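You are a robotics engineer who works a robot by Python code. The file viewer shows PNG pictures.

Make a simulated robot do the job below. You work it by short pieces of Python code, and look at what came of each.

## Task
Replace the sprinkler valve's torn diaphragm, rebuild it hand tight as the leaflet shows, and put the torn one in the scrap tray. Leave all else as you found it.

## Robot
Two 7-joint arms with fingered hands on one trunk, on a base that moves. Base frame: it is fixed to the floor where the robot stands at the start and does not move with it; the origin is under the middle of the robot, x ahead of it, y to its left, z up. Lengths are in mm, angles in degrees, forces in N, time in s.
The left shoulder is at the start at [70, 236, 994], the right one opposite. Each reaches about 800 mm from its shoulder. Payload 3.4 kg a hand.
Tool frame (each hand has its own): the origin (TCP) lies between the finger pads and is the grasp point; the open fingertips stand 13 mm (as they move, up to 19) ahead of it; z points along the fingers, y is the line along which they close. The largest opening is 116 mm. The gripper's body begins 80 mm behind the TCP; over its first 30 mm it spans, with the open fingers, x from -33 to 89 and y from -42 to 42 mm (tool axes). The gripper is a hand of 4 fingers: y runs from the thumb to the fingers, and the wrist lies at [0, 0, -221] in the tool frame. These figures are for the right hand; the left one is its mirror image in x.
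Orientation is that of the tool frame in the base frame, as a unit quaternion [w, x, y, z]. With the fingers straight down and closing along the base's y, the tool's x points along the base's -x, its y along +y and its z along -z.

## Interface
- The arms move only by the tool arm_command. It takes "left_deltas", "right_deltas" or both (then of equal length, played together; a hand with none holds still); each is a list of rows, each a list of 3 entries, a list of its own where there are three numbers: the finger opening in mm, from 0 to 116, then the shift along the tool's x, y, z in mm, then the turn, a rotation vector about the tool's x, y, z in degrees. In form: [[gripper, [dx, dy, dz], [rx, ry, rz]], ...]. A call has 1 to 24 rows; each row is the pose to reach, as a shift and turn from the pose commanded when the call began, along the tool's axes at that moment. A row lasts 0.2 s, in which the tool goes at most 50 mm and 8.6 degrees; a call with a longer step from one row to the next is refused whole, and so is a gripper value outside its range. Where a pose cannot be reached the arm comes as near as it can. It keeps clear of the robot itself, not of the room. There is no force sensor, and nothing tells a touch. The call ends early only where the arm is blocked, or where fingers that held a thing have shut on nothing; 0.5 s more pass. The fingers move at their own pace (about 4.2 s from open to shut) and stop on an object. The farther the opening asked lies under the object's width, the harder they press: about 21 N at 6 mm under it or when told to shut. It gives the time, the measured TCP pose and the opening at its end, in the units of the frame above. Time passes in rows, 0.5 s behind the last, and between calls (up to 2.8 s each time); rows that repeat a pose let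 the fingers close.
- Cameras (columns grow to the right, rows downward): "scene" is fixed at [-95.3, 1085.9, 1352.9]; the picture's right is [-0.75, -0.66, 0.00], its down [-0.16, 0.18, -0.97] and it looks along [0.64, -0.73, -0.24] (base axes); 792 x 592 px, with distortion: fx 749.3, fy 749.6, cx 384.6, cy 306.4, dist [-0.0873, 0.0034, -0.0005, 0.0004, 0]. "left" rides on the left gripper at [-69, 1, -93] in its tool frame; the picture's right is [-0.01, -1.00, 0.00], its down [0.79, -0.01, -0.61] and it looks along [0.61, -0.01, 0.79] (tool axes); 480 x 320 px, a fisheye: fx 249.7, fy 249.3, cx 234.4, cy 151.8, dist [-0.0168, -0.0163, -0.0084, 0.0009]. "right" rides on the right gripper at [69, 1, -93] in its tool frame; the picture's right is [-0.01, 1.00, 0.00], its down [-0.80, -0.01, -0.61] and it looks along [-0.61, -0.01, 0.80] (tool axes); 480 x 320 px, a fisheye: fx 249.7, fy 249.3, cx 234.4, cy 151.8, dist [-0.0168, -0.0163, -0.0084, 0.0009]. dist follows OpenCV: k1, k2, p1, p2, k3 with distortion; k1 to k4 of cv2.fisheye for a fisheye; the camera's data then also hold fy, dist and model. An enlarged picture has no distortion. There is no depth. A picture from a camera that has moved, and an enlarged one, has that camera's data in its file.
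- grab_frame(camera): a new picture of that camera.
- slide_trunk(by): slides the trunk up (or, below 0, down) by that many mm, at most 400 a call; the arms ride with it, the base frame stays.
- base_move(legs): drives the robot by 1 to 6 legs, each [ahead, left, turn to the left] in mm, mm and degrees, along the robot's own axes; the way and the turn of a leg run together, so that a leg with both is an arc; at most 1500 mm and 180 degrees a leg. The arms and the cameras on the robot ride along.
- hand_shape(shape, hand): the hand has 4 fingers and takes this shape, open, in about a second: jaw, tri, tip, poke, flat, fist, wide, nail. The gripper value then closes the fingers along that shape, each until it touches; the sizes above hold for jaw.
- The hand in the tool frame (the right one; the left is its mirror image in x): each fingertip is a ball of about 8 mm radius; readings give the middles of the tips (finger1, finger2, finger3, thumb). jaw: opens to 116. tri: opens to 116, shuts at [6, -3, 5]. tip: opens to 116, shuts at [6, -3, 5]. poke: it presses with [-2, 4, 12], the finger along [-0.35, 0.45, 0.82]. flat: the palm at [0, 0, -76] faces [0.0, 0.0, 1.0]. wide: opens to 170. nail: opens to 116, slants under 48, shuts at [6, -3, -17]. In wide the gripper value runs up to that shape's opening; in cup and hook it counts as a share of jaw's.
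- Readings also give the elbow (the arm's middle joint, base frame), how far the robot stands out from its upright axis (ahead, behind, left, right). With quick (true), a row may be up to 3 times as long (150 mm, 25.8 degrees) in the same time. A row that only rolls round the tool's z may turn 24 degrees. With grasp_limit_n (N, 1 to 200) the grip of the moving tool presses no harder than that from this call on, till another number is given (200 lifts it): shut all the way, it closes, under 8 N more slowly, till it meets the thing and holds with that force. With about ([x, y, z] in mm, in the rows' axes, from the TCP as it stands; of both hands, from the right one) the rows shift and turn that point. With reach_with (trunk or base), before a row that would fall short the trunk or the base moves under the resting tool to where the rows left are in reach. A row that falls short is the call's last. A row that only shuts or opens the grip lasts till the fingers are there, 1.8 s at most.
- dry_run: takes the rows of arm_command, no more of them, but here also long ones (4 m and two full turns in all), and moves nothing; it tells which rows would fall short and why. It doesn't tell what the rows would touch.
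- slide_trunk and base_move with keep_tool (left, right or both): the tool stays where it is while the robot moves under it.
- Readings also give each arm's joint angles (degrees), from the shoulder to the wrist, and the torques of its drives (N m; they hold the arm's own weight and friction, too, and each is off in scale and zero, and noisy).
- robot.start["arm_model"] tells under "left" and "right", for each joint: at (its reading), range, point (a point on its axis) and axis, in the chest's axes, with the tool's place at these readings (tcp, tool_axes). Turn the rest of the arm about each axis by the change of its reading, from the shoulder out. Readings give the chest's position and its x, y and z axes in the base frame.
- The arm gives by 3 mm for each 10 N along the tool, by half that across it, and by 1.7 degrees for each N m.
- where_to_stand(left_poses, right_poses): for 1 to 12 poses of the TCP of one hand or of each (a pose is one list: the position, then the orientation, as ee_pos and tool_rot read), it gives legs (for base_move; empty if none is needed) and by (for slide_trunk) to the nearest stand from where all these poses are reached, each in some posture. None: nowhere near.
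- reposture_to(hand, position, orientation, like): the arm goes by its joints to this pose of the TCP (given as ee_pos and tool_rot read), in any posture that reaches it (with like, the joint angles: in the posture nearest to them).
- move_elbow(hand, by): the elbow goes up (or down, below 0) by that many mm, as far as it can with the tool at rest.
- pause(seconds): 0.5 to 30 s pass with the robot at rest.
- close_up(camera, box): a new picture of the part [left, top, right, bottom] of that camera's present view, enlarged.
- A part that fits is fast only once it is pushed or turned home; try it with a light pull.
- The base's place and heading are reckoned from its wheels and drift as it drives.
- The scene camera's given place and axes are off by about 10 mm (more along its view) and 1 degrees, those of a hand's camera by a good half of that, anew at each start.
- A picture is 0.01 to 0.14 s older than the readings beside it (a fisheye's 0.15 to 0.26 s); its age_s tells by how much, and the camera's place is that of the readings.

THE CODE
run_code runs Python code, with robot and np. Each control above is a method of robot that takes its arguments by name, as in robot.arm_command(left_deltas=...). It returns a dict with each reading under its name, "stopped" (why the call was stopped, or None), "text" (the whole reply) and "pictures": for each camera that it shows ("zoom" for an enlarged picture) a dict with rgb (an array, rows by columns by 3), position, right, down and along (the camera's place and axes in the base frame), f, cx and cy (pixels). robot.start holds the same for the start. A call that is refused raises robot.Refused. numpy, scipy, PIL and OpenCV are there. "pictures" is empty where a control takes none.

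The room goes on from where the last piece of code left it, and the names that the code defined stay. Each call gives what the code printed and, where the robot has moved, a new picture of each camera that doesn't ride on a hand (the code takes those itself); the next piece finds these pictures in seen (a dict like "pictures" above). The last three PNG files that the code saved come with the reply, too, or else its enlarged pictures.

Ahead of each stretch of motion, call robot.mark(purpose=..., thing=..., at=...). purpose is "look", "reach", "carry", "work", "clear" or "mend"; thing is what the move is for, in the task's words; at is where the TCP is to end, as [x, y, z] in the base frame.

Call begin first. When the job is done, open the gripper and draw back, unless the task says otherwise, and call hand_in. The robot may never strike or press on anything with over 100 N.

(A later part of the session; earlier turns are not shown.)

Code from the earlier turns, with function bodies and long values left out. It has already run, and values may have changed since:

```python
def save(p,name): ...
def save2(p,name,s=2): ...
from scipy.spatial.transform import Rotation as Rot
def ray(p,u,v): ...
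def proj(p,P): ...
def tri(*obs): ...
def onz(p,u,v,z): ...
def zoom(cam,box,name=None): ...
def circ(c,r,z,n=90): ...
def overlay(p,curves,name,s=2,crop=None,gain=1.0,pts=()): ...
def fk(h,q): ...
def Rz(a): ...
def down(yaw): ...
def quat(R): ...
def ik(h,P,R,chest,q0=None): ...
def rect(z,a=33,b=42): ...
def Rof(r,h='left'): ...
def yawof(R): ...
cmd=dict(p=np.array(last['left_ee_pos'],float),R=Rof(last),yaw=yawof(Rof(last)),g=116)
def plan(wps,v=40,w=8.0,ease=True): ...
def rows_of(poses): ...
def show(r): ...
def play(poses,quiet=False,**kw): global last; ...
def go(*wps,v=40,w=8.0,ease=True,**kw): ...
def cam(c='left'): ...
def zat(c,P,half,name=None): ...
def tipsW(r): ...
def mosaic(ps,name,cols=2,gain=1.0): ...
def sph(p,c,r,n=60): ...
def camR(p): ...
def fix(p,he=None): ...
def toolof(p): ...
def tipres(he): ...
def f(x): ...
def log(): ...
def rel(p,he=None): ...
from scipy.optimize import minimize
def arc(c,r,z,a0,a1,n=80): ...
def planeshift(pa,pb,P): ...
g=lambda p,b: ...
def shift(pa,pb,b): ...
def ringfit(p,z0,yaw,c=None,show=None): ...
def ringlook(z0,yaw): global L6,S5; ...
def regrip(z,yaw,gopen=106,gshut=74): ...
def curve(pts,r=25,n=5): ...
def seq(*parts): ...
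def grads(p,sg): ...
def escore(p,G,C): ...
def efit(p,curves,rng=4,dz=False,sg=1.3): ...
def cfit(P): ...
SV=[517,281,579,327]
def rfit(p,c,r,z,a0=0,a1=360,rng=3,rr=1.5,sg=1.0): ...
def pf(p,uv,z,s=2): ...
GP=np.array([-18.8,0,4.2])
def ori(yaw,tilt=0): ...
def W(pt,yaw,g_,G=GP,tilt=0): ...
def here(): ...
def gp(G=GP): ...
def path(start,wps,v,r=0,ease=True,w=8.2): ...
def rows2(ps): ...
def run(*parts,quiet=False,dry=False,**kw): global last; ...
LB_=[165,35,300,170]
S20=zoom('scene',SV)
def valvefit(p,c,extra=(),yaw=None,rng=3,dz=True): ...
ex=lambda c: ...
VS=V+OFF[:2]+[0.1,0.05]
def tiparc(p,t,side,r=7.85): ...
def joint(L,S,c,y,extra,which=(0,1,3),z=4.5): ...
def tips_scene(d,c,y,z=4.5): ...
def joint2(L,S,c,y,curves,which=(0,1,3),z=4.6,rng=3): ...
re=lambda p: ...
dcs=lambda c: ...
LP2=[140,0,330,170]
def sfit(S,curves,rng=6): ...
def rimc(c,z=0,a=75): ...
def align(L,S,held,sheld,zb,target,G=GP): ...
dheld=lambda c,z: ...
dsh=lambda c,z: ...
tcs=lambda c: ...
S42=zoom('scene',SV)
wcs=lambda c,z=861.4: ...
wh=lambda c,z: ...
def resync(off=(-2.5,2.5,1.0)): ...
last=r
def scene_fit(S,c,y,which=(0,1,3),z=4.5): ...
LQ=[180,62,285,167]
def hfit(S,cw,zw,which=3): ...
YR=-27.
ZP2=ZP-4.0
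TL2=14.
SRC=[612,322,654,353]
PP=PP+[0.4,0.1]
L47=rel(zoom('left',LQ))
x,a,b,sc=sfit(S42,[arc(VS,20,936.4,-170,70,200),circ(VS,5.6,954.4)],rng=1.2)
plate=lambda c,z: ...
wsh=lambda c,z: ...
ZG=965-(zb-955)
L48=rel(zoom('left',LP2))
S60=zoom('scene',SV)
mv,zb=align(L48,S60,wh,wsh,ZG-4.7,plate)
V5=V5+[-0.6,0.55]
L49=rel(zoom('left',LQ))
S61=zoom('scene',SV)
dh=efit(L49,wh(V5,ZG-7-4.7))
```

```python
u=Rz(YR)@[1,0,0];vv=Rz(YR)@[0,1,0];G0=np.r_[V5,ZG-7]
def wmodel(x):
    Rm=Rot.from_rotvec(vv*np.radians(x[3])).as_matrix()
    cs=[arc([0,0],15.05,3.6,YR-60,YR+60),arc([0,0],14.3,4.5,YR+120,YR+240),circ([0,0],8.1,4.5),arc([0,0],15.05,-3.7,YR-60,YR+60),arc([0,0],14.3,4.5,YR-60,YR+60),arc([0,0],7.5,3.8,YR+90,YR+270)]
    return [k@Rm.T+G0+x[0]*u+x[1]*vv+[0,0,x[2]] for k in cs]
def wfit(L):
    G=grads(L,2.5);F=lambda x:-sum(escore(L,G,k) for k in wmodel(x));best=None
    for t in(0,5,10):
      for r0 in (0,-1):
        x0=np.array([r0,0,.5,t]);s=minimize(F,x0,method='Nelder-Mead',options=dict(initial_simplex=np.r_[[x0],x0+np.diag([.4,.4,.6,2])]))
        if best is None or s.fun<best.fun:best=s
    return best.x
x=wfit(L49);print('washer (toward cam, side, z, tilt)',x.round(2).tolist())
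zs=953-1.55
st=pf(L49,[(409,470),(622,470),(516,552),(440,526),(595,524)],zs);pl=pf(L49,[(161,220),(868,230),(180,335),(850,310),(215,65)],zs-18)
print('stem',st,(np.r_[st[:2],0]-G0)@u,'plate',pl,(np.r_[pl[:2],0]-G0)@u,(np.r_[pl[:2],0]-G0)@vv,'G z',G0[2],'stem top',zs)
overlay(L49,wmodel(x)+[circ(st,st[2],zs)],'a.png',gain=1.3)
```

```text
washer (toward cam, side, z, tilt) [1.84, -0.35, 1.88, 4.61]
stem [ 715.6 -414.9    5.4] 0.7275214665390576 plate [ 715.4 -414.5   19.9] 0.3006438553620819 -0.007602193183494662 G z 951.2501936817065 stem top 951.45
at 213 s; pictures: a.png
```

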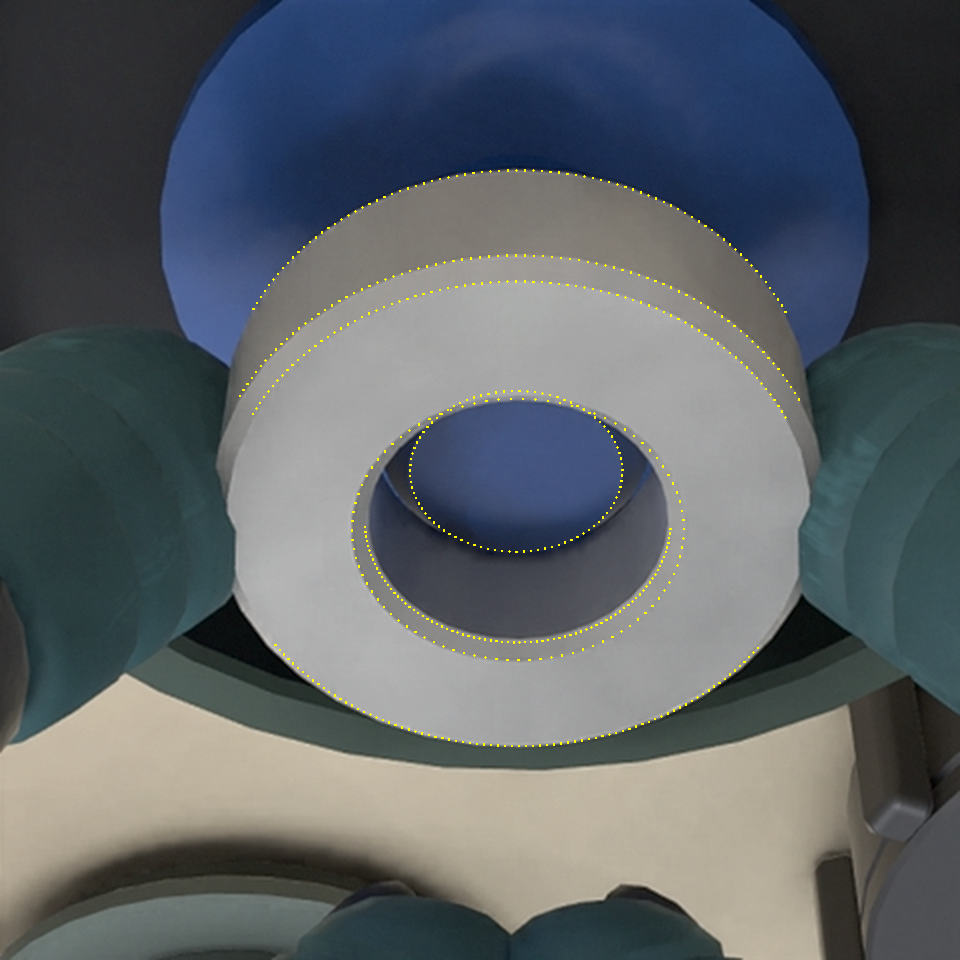

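```python
V5=V5+(-1.2*u+0.3*vv)[:2]
run(([W([*V5,ZG-6.7],YR,0,GP,TL2-2)],1,0,False),([W([*V5,ZG-10],YR,0,GP,TL2-2)],1.2,0,False))
G0=np.r_[V5,ZG-10]
L49=rel(zoom('left',LQ));S62=zoom('scene',SV);x=wfit(L49);print(x.round(2).tolist());overlay(L49,[],'a.png',gain=1.3);mosaic([S61,S62],'b.png',gain=1.3)
```

```text
t 214.1 stopped None pos [694.9, -401.8, 957.7] cmd [ 698.6 -405.6  956.3] yaw -27.0 (cmd -27.0) tilt [-10.72, 5.62] w 17.1
 tips [[-18.5, 20.6, 4.2], [19.4, 5.1, 3.5], [18.7, -5.9, 4.2], [-18.3, -21.0, 3.8]] 
 q [97.0, 8.2, -99.4, 70.2, -73.9, 94.4, -56.1] tq [15.1, 1.08, 7.4, -1.3, 0.08, 0.15, -0.02]
[1.76, -0.33, 1.82, -2.89]
at 214 s; pictures: scene, a.png, b.png
```

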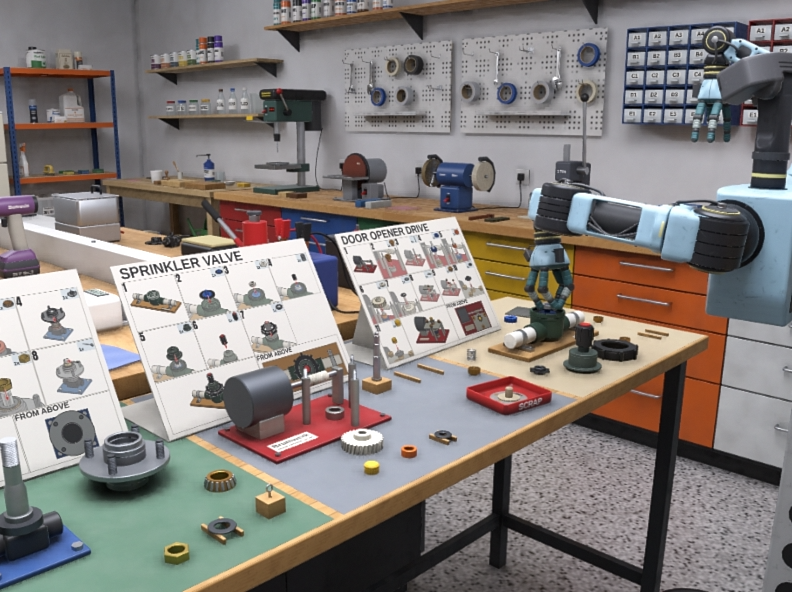

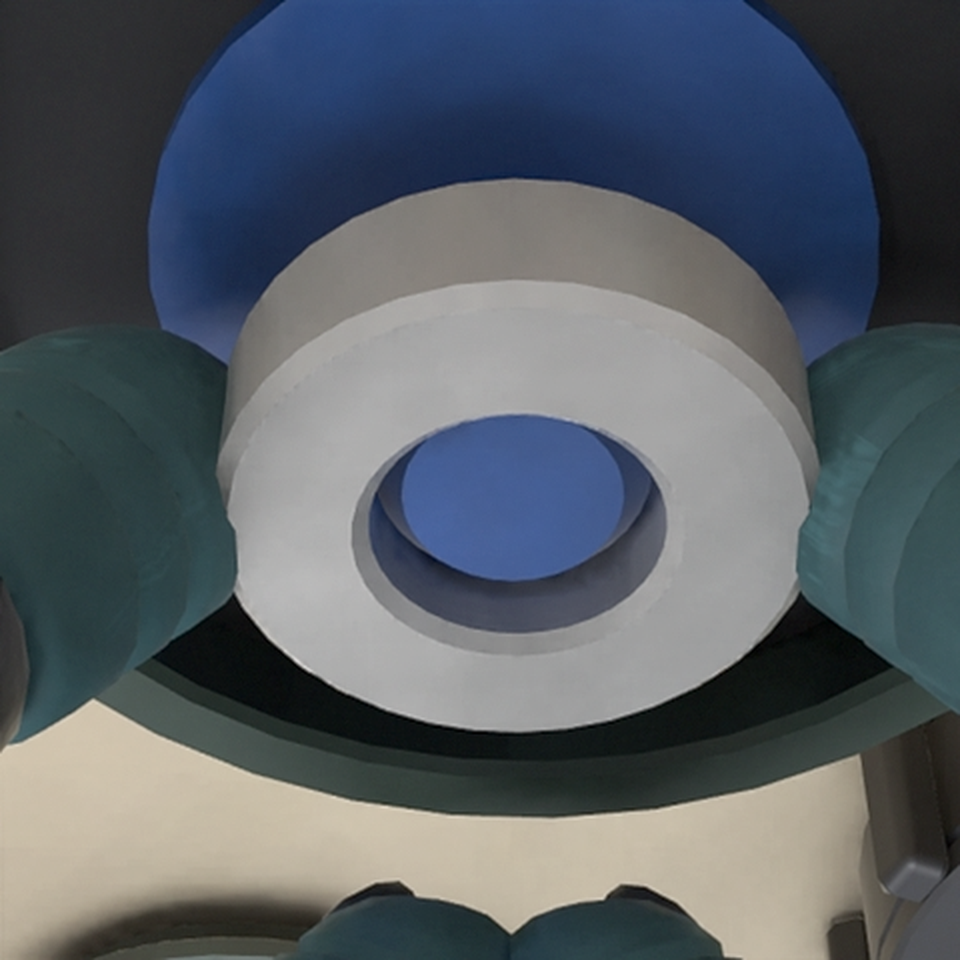

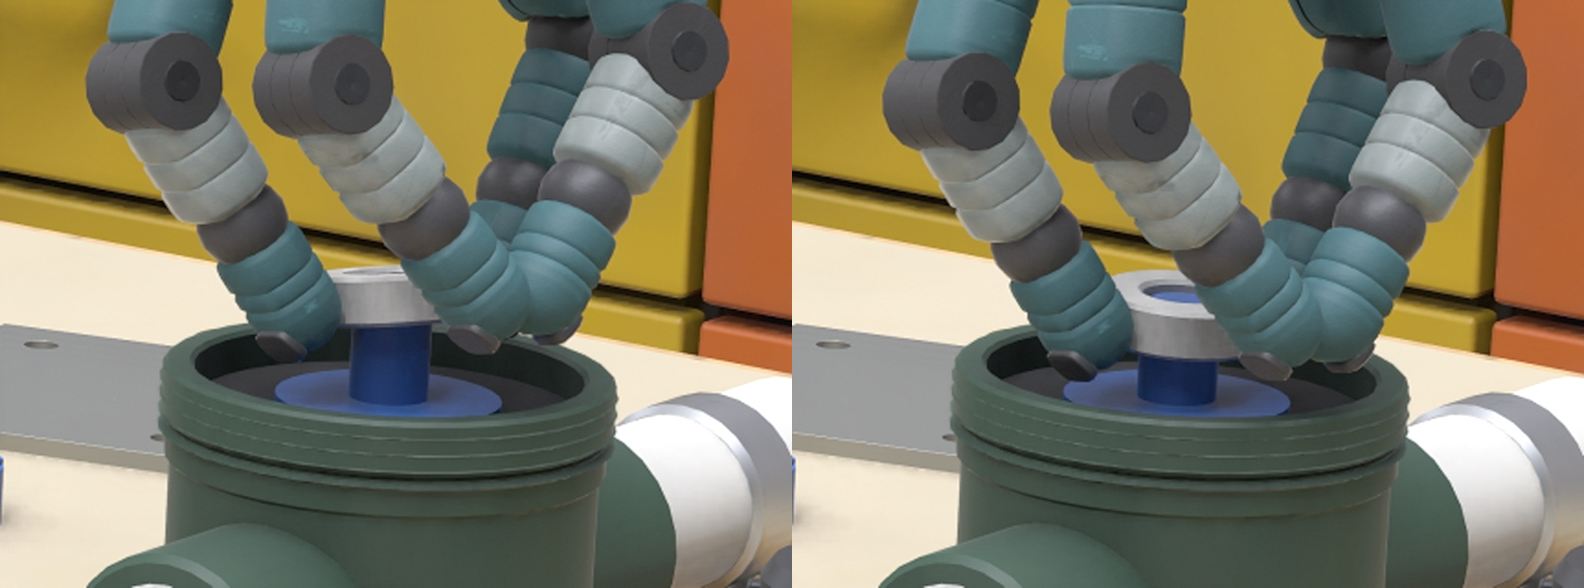

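```python
V5=V5+[-0.2,-0.3]
run(([W([*V5,ZG-15.3],YR,0,GP,TL2+.5)],1.4,0,False))
S63=zoom('scene',SV)
robot.mark(purpose='clear',thing='valve washer',at=[*V5,990])
run(([W([*V5,ZG-15.0],YR,33,GP,TL2+.5)],2),([W([*V5,ZG+8],YR,33,GP,TL2+.5)],8))
L50=rel(zoom('left',LP2));S64=zoom('scene',SV);overlay(L50,[],'a.png',gain=1.3);mosaic([S63,S64,S20],'b.png',gain=1.3)
```

```text
t 215.3 stopped None pos [694.7, -402.2, 952.9] cmd [ 698.7 -406.1  951.7] yaw -26.8 (cmd -27.0) tilt [-12.7, 6.53] w 17.1
 tips [[-18.5, 20.6, 4.2], [19.4, 5.1, 3.5], [18.7, -5.9, 4.2], [-18.3, -21.0, 3.8]] 
 q [96.0, 6.2, -99.8, 66.6, -73.2, 96.1, -57.5] tq [15.35, -0.22, 7.37, -1.45, 0.14, 0.34, -0.03]
t 217.6 stopped None pos [696.0, -401.0, 975.5] cmd [ 698.7 -406.1  975. ] yaw -26.8 (cmd -27.0) tilt [-12.81, 6.56] w 33.1
 tips [[-18.9, 24.2, 5.5], [18.7, 23.9, 4.6], [19.1, -24.2, 4.5], [-18.8, -24.8, 3.9]] 
 q [98.4, 6.1, -99.7, 66.3, -71.2, 97.6, -57.6] tq [16.27, 0.22, 8.0, -1.49, 0.19, 0.27, 0.0]
at 218 s; pictures: scene, a.png, b.png
```

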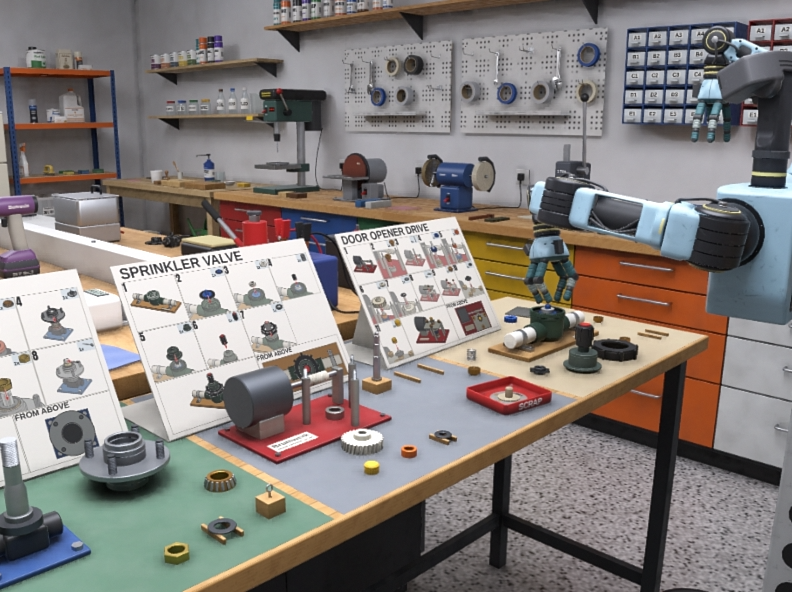

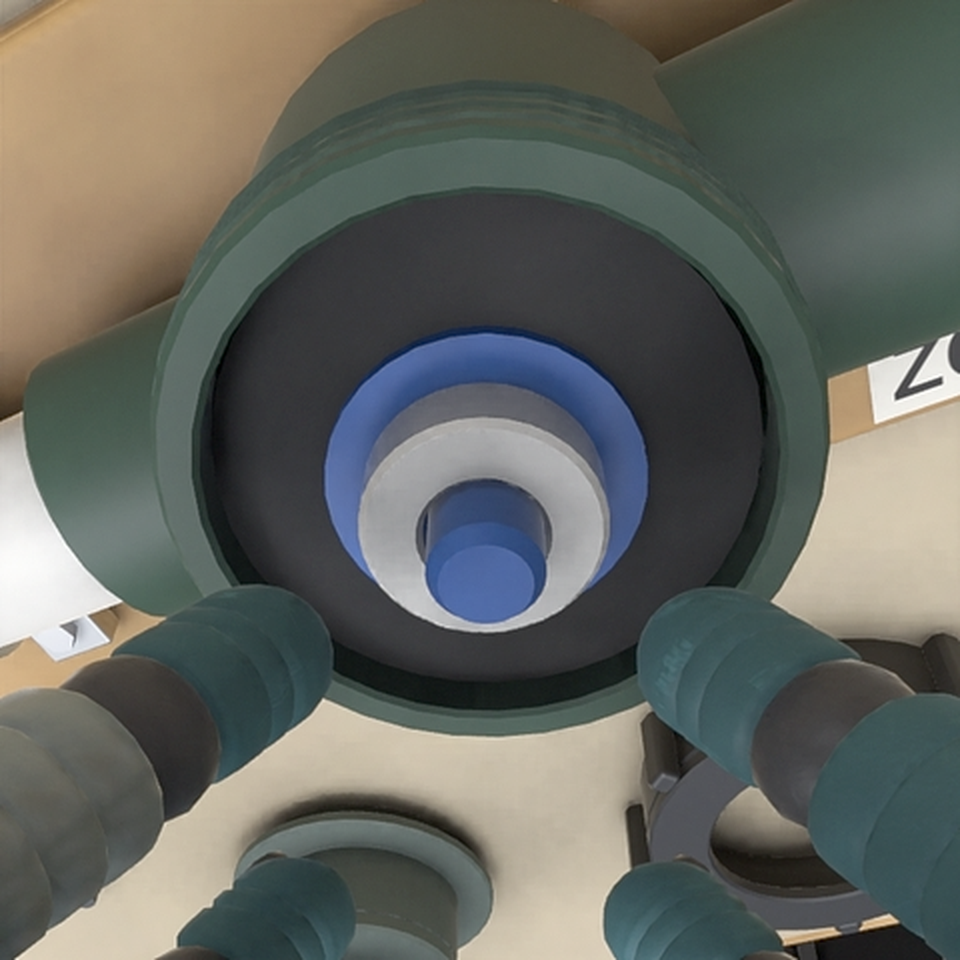

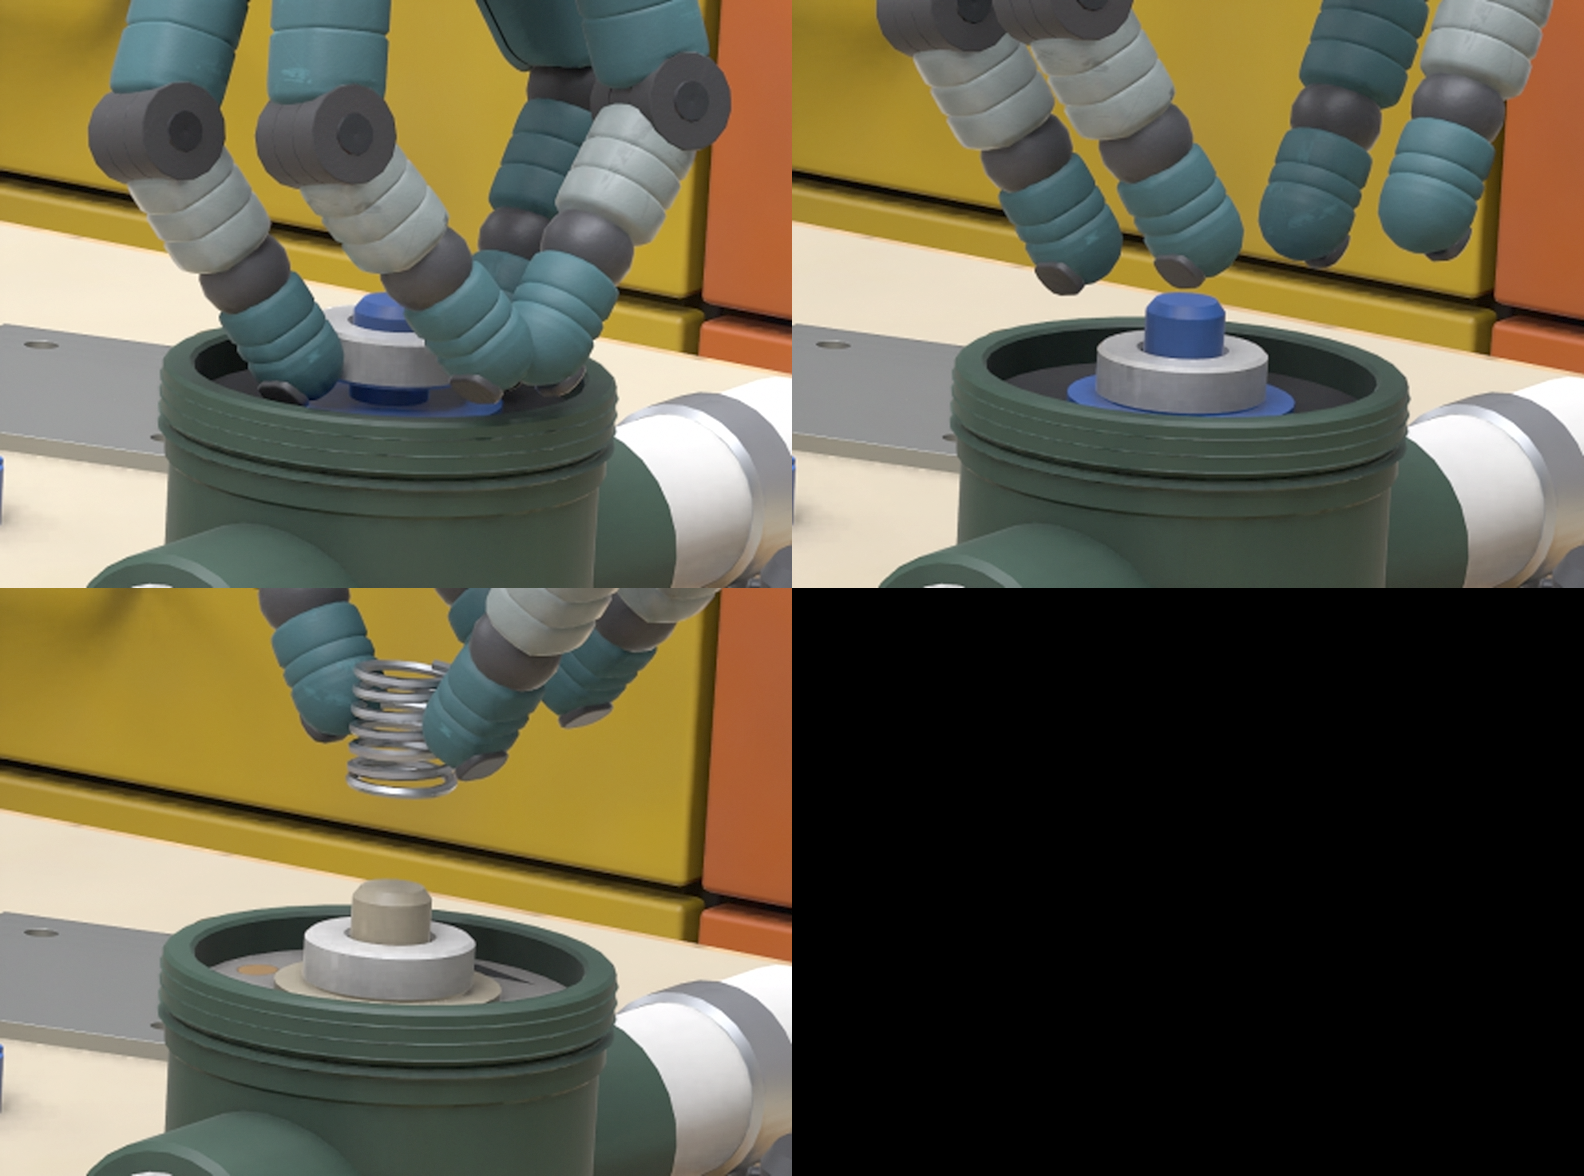

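```python
PS=np.array([778.,-201.5]);YP=55.
robot.mark(purpose='reach',thing='valve spring',at=[*PS+[-11,-15],879])
run(([W([*V5+[3,10],985],YR+6,30,GP,TL2-2),W([*PS,965],YP-5,30,GP,0),W([*PS,893],YP,30,GP,0)],26,30))
L51=rel(zoom('left',LP2));SSB=[445,335,499,375];S65=zoom('scene',SSB,'b.png');overlay(L51,[circ(PS,9.5,860+21),circ(PS,9.5,861)],'a.png')
```

```text
t 220.8 stopped None pos [765.2, -212.7, 897.8] cmd [ 767.2 -216.9  897.2] yaw 54.8 (cmd 55.0) tilt [-0.15, -0.21] w 30.0
 tips [[-18.8, 22.7, 3.9], [18.9, 23.2, 3.8], [19.1, -23.1, 4.3], [-18.4, -23.4, 5.2]] 
 q [96.4, 37.4, -109.4, 80.8, -82.1, 75.5, 6.4] tq [14.97, -0.06, 7.95, -1.0, -0.08, -0.15, 0.04]
at 221 s; pictures: scene, b.png, a.png
```

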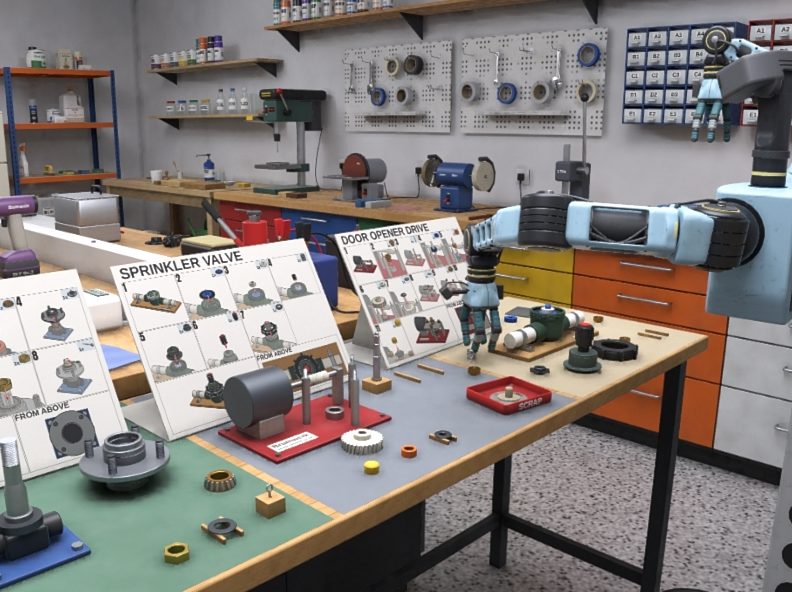

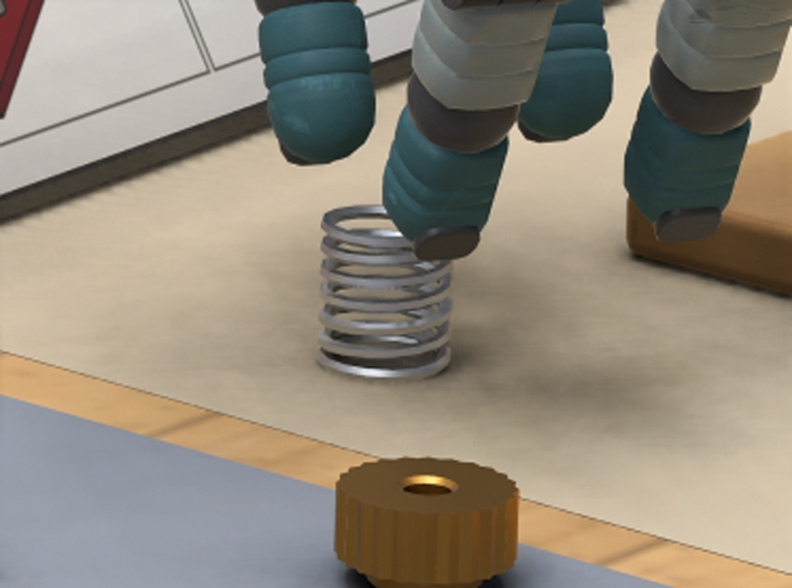

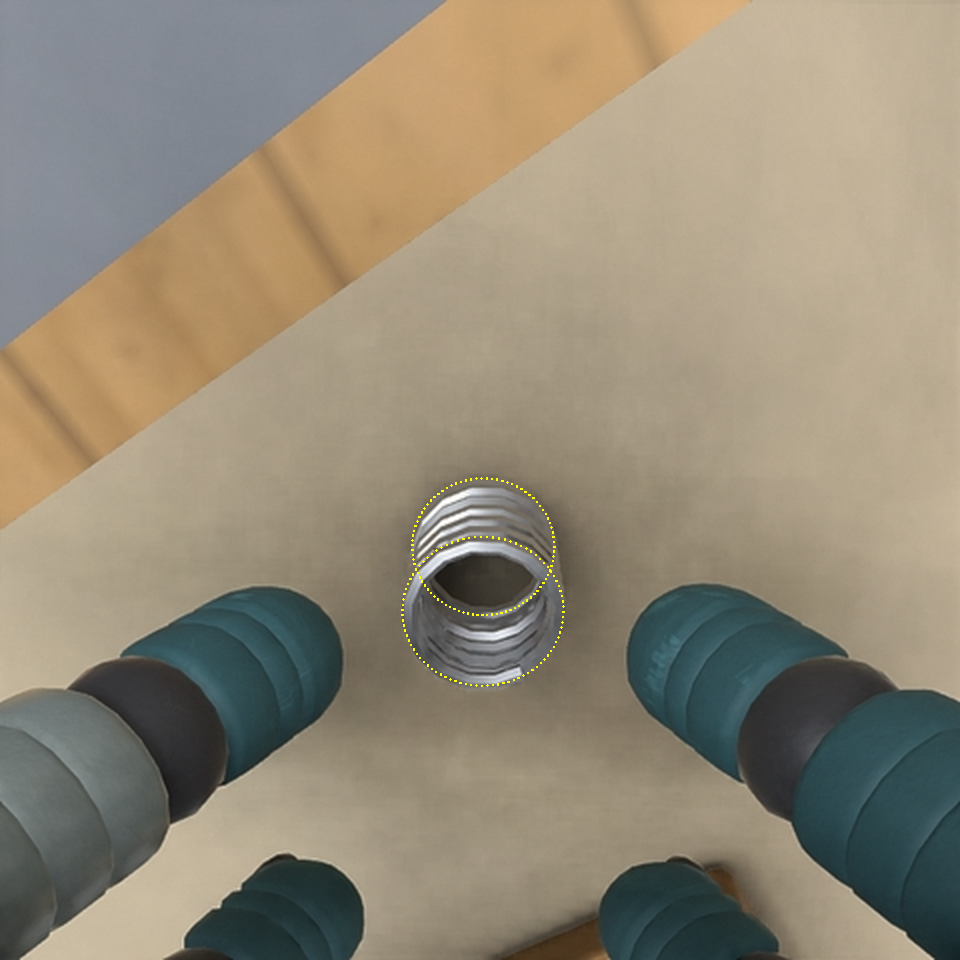

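```python
u=Rz(YP)@[1,0,0];vv=Rz(YP)@[0,1,0];PS=PS-0.4*u[:2];ZS=874.3
run(([W([*PS,ZS],YP,30,GP,0)],6))
L52=rel(zoom('left',LB_));S66=zoom('scene',SSB);SPS=onz(S65,384.5,356,862.3)[:2];SREF=np.r_[SPS,0]
spc=lambda c,z=861.4:[circ(c,9.55,z+21,120),circ(c,7.9,z+21.3,100),arc(c,9.55,z+1,cmd['yaw']-70,cmd['yaw']+70)]
d=joint2(L52,S66,PS,23,spc(PS),which=(0,1,2),z=4.4,rng=2)
```

```text
t 222.2 stopped None pos [764.2, -214.7, 876.9] cmd [ 767.  -217.2  878.5] yaw 54.9 (cmd 55.0) tilt [-0.15, -0.21] w 30.0
 tips [[-18.8, 22.7, 3.9], [18.9, 23.2, 3.8], [19.1, -23.1, 4.3], [-18.4, -23.4, 5.2]] 
 q [94.4, 36.6, -109.8, 79.8, -83.1, 73.6, 6.5] tq [14.92, -1.03, 8.13, -1.13, -0.06, -0.14, 0.04]
hand cam d [-0.2, 0.23, -1.94] dz -2.06 scene right: seen -1.78, expected -0.04
at 222 s; pictures: scene, a.png, b.png
```

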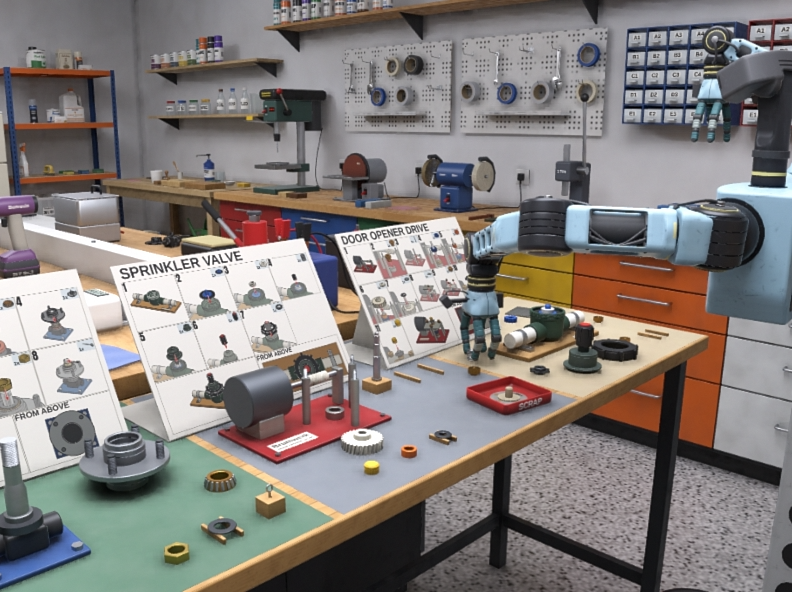

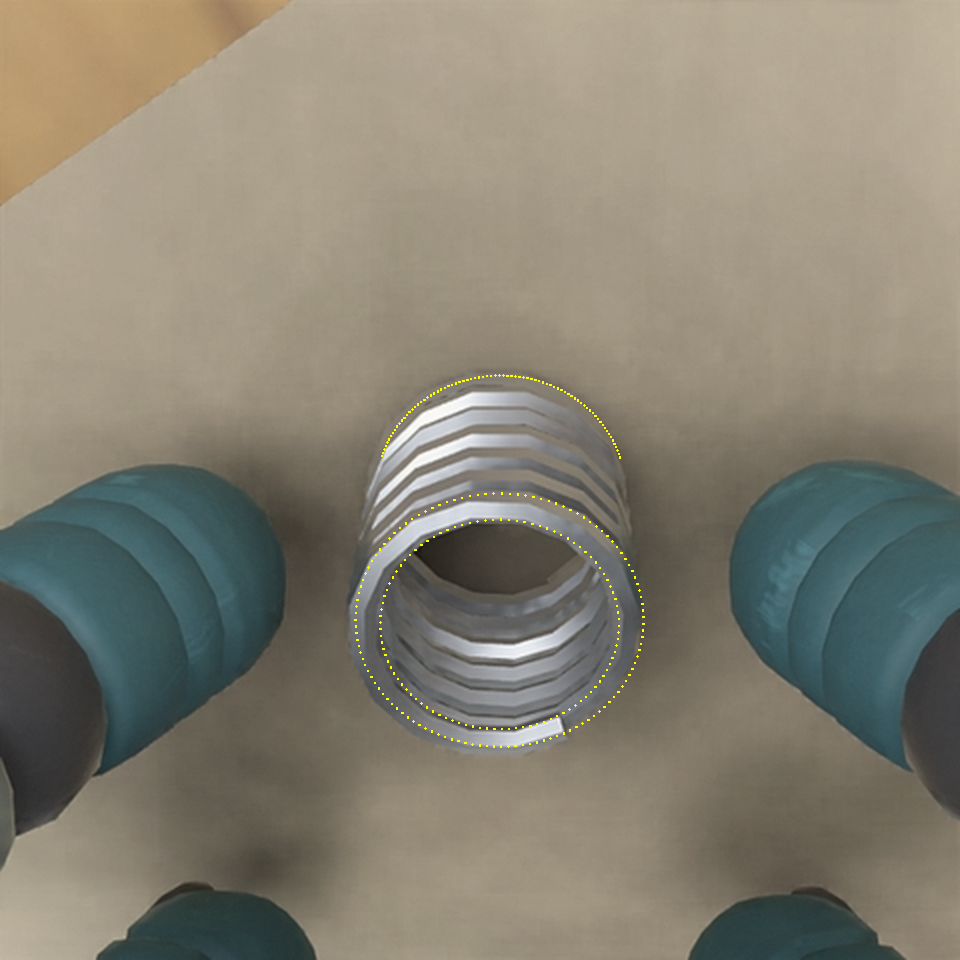

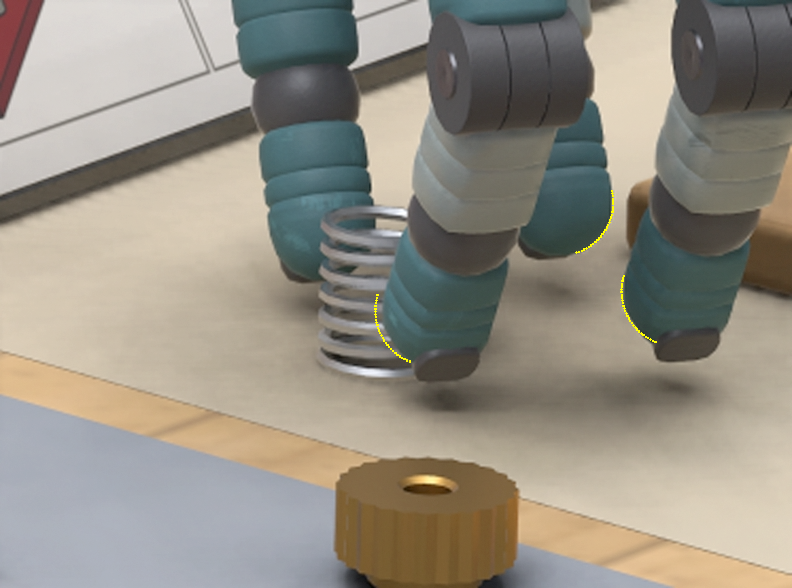

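```python
PS=PS+(-0.4*u+0.5*vv)[:2];ZS=873.6
run(([W([*PS,ZS],YP,26,GP,0)],2),([W([*PS,ZS],YP,0,GP,0)],2),grasp_limit_n=8,quiet=True)
robot.mark(purpose='carry',thing='valve spring',at=[*V5+[-11,-15],961])
run(([W([*PS,ZS+14],YP,0,GP,0)],5))
L53=rel(zoom('left',LB_));S67=zoom('scene',SSB);dh=efit(L53,spc(PS,ZS+14-14.2));print(dh.round(2).tolist())
assert last['left_gripper_width']>6 and np.abs(dh).max()<2.5
V6=np.array([715.5,-414.])
run(([W([*PS,985],YP,0,GP,0),W([*V6,990],YP,0,GP,0),W([*V6,972],YP,0,GP,0)],20,30))
L54=rel(zoom('left',[160,15,305,160]));S68=zoom('scene',SV);overlay(L54,[circ(V6,20,934),circ(V6,15,942)]+spc(V6,972-14.2),'a.png',gain=1.2);overlay(S68,[circ(VS,9.55,959),circ(VS,9.55,979),circ(VS,7,951.4)],'b.png',gain=1.3);mosaic([S67,L53],'c.png')
```

```text
t 226.3 stopped None pos [764.2, -212.8, 891.0] cmd [ 766.3 -217.3  891.8] yaw 54.9 (cmd 55.0) tilt [-0.2, -0.11] w 11.4
 tips [[-19.0, 14.7, 3.4], [19.6, 5.0, 5.8], [19.3, -6.2, 4.3], [-18.0, -16.4, 4.1]] 
 q [95.8, 37.4, -109.2, 80.8, -82.6, 75.1, 6.6] tq [15.98, -0.18, 8.47, -1.26, 0.04, 0.06, -0.04]
[-0.3, -1.12, 0.0]
t 230.5 stopped None pos [701.3, -428.6, 975.4] cmd [ 704.7 -429.4  976.2] yaw 54.9 (cmd 55.0) tilt [-0.1, -0.05] w 11.2
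 tips [[-19.0, 14.7, 3.4], [19.6, 5.0, 5.8], [19.3, -6.2, 4.3], [-18.0, -16.4, 4.1]] 
 q [103.9, 10.7, -103.3, 80.5, -74.6, 81.9, 32.0] tq [14.64, 1.49, 8.3, -1.46, -0.04, -0.07, 0.0]
at 230 s; pictures: scene, a.png, b.png, c.png
```

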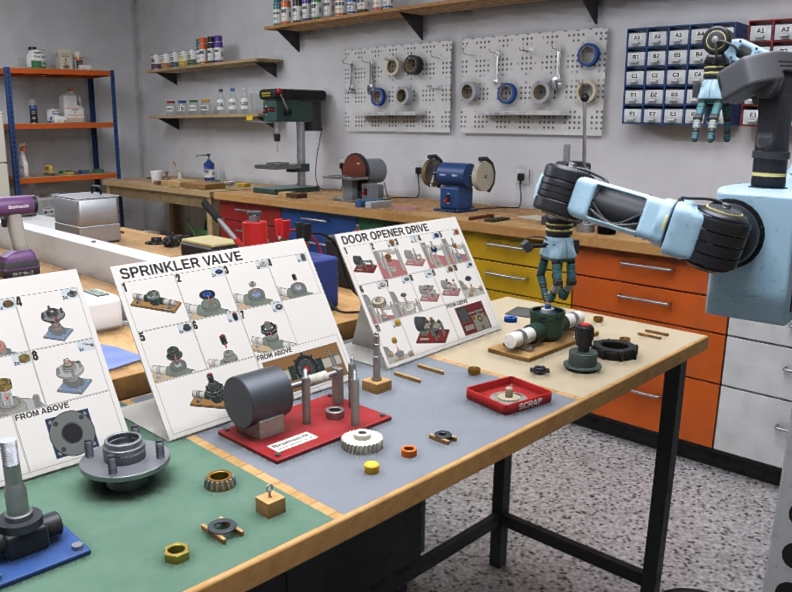

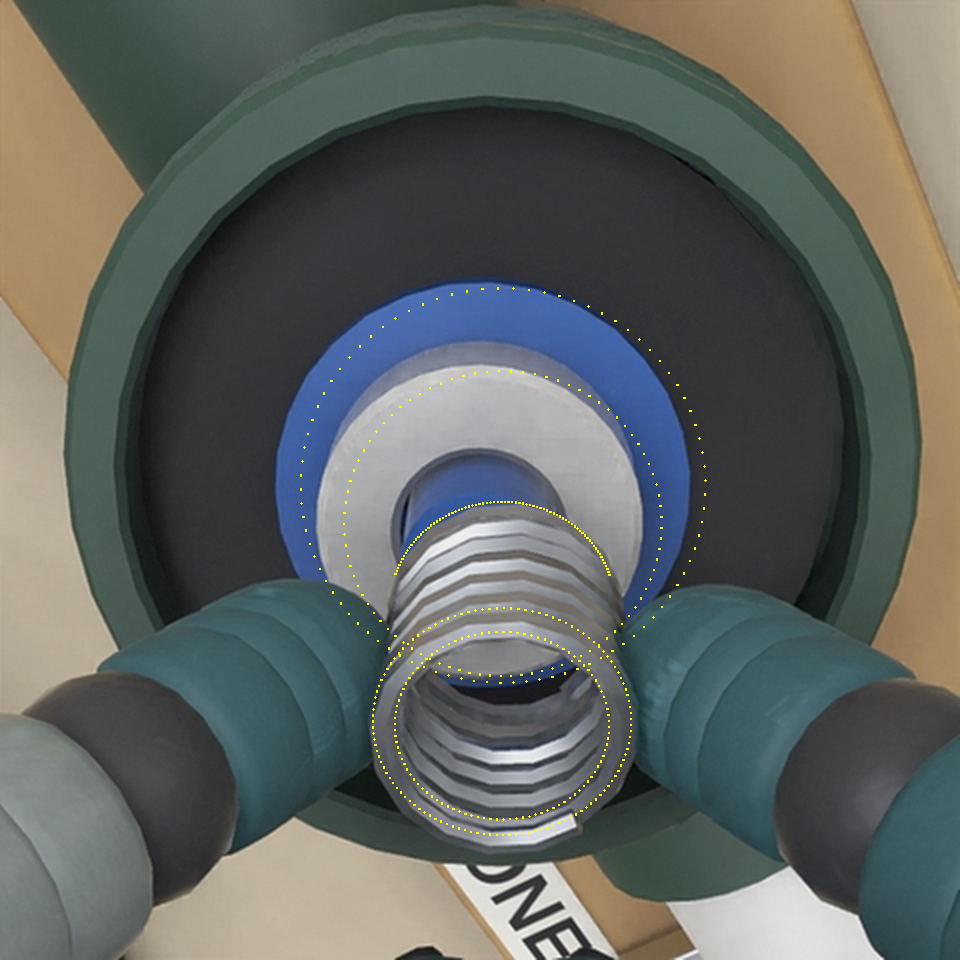

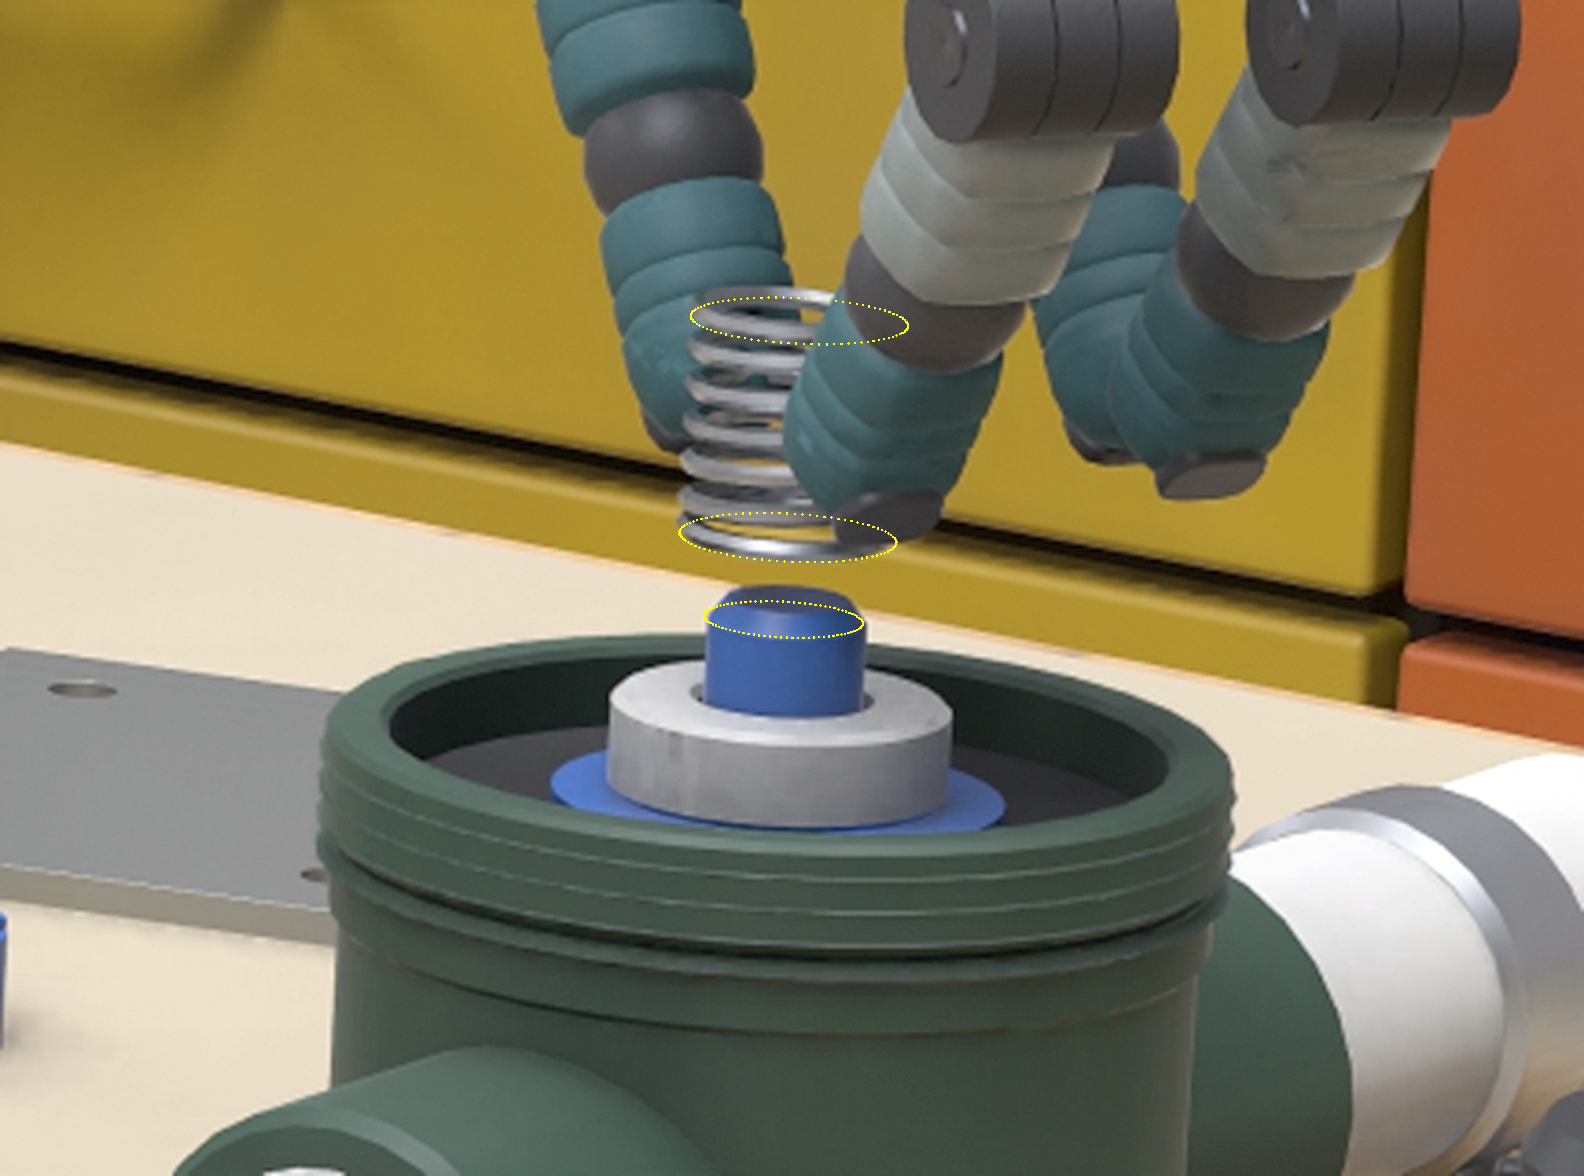

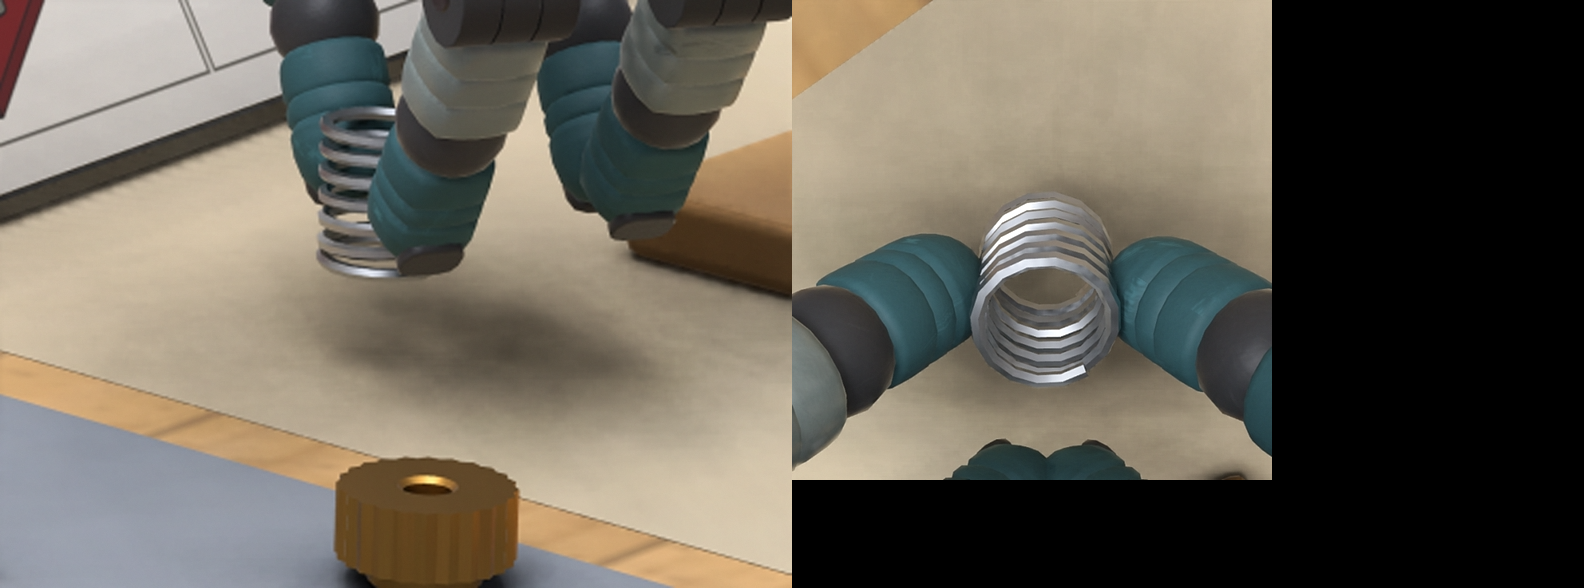

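```python
V6=V6+[-1.3,1.7];ZG=967.7
run(([W([*V6,ZG],YP,0,GP,0)],2,0,False))
L55=rel(zoom('left',[180,50,285,155]));S69=zoom('scene',SV)
dh=efit(L55,spc(V6,ZG-14.2));dt=efit(L55,[arc(V6,20,935,YP-100,YP+100,200)]);print('side offset',round((dh-dt)@vv,2),'radial',round((dh-dt)@u,2))
overlay(L55,[circ(V6,20,935)+dt]+[k+dh for k in spc(V6,ZG-14.2)],'a.png',gain=1.2);overlay(S69,[circ(VS,9.55,955.3),circ(VS,7,951.4)],'b.png',gain=1.3,s=4,crop=[280,160,520,420])
```

```text
t 231.8 stopped None pos [700.5, -424.7, 973.0] cmd [ 703.4 -427.7  971.9] yaw 54.9 (cmd 55.0) tilt [-0.2, -0.11] w 11.1
 tips [[-19.0, 14.7, 3.4], [19.6, 5.0, 5.8], [19.3, -6.2, 4.3], [-18.0, -16.4, 4.1]] 
 q [103.7, 11.1, -103.5, 81.2, -74.9, 81.5, 32.2] tq [15.05, 1.08, 8.19, -1.61, -0.01, 0.01, 0.0]
side offset -0.97 radial -1.0
at 232 s; pictures: scene, a.png, b.png
```

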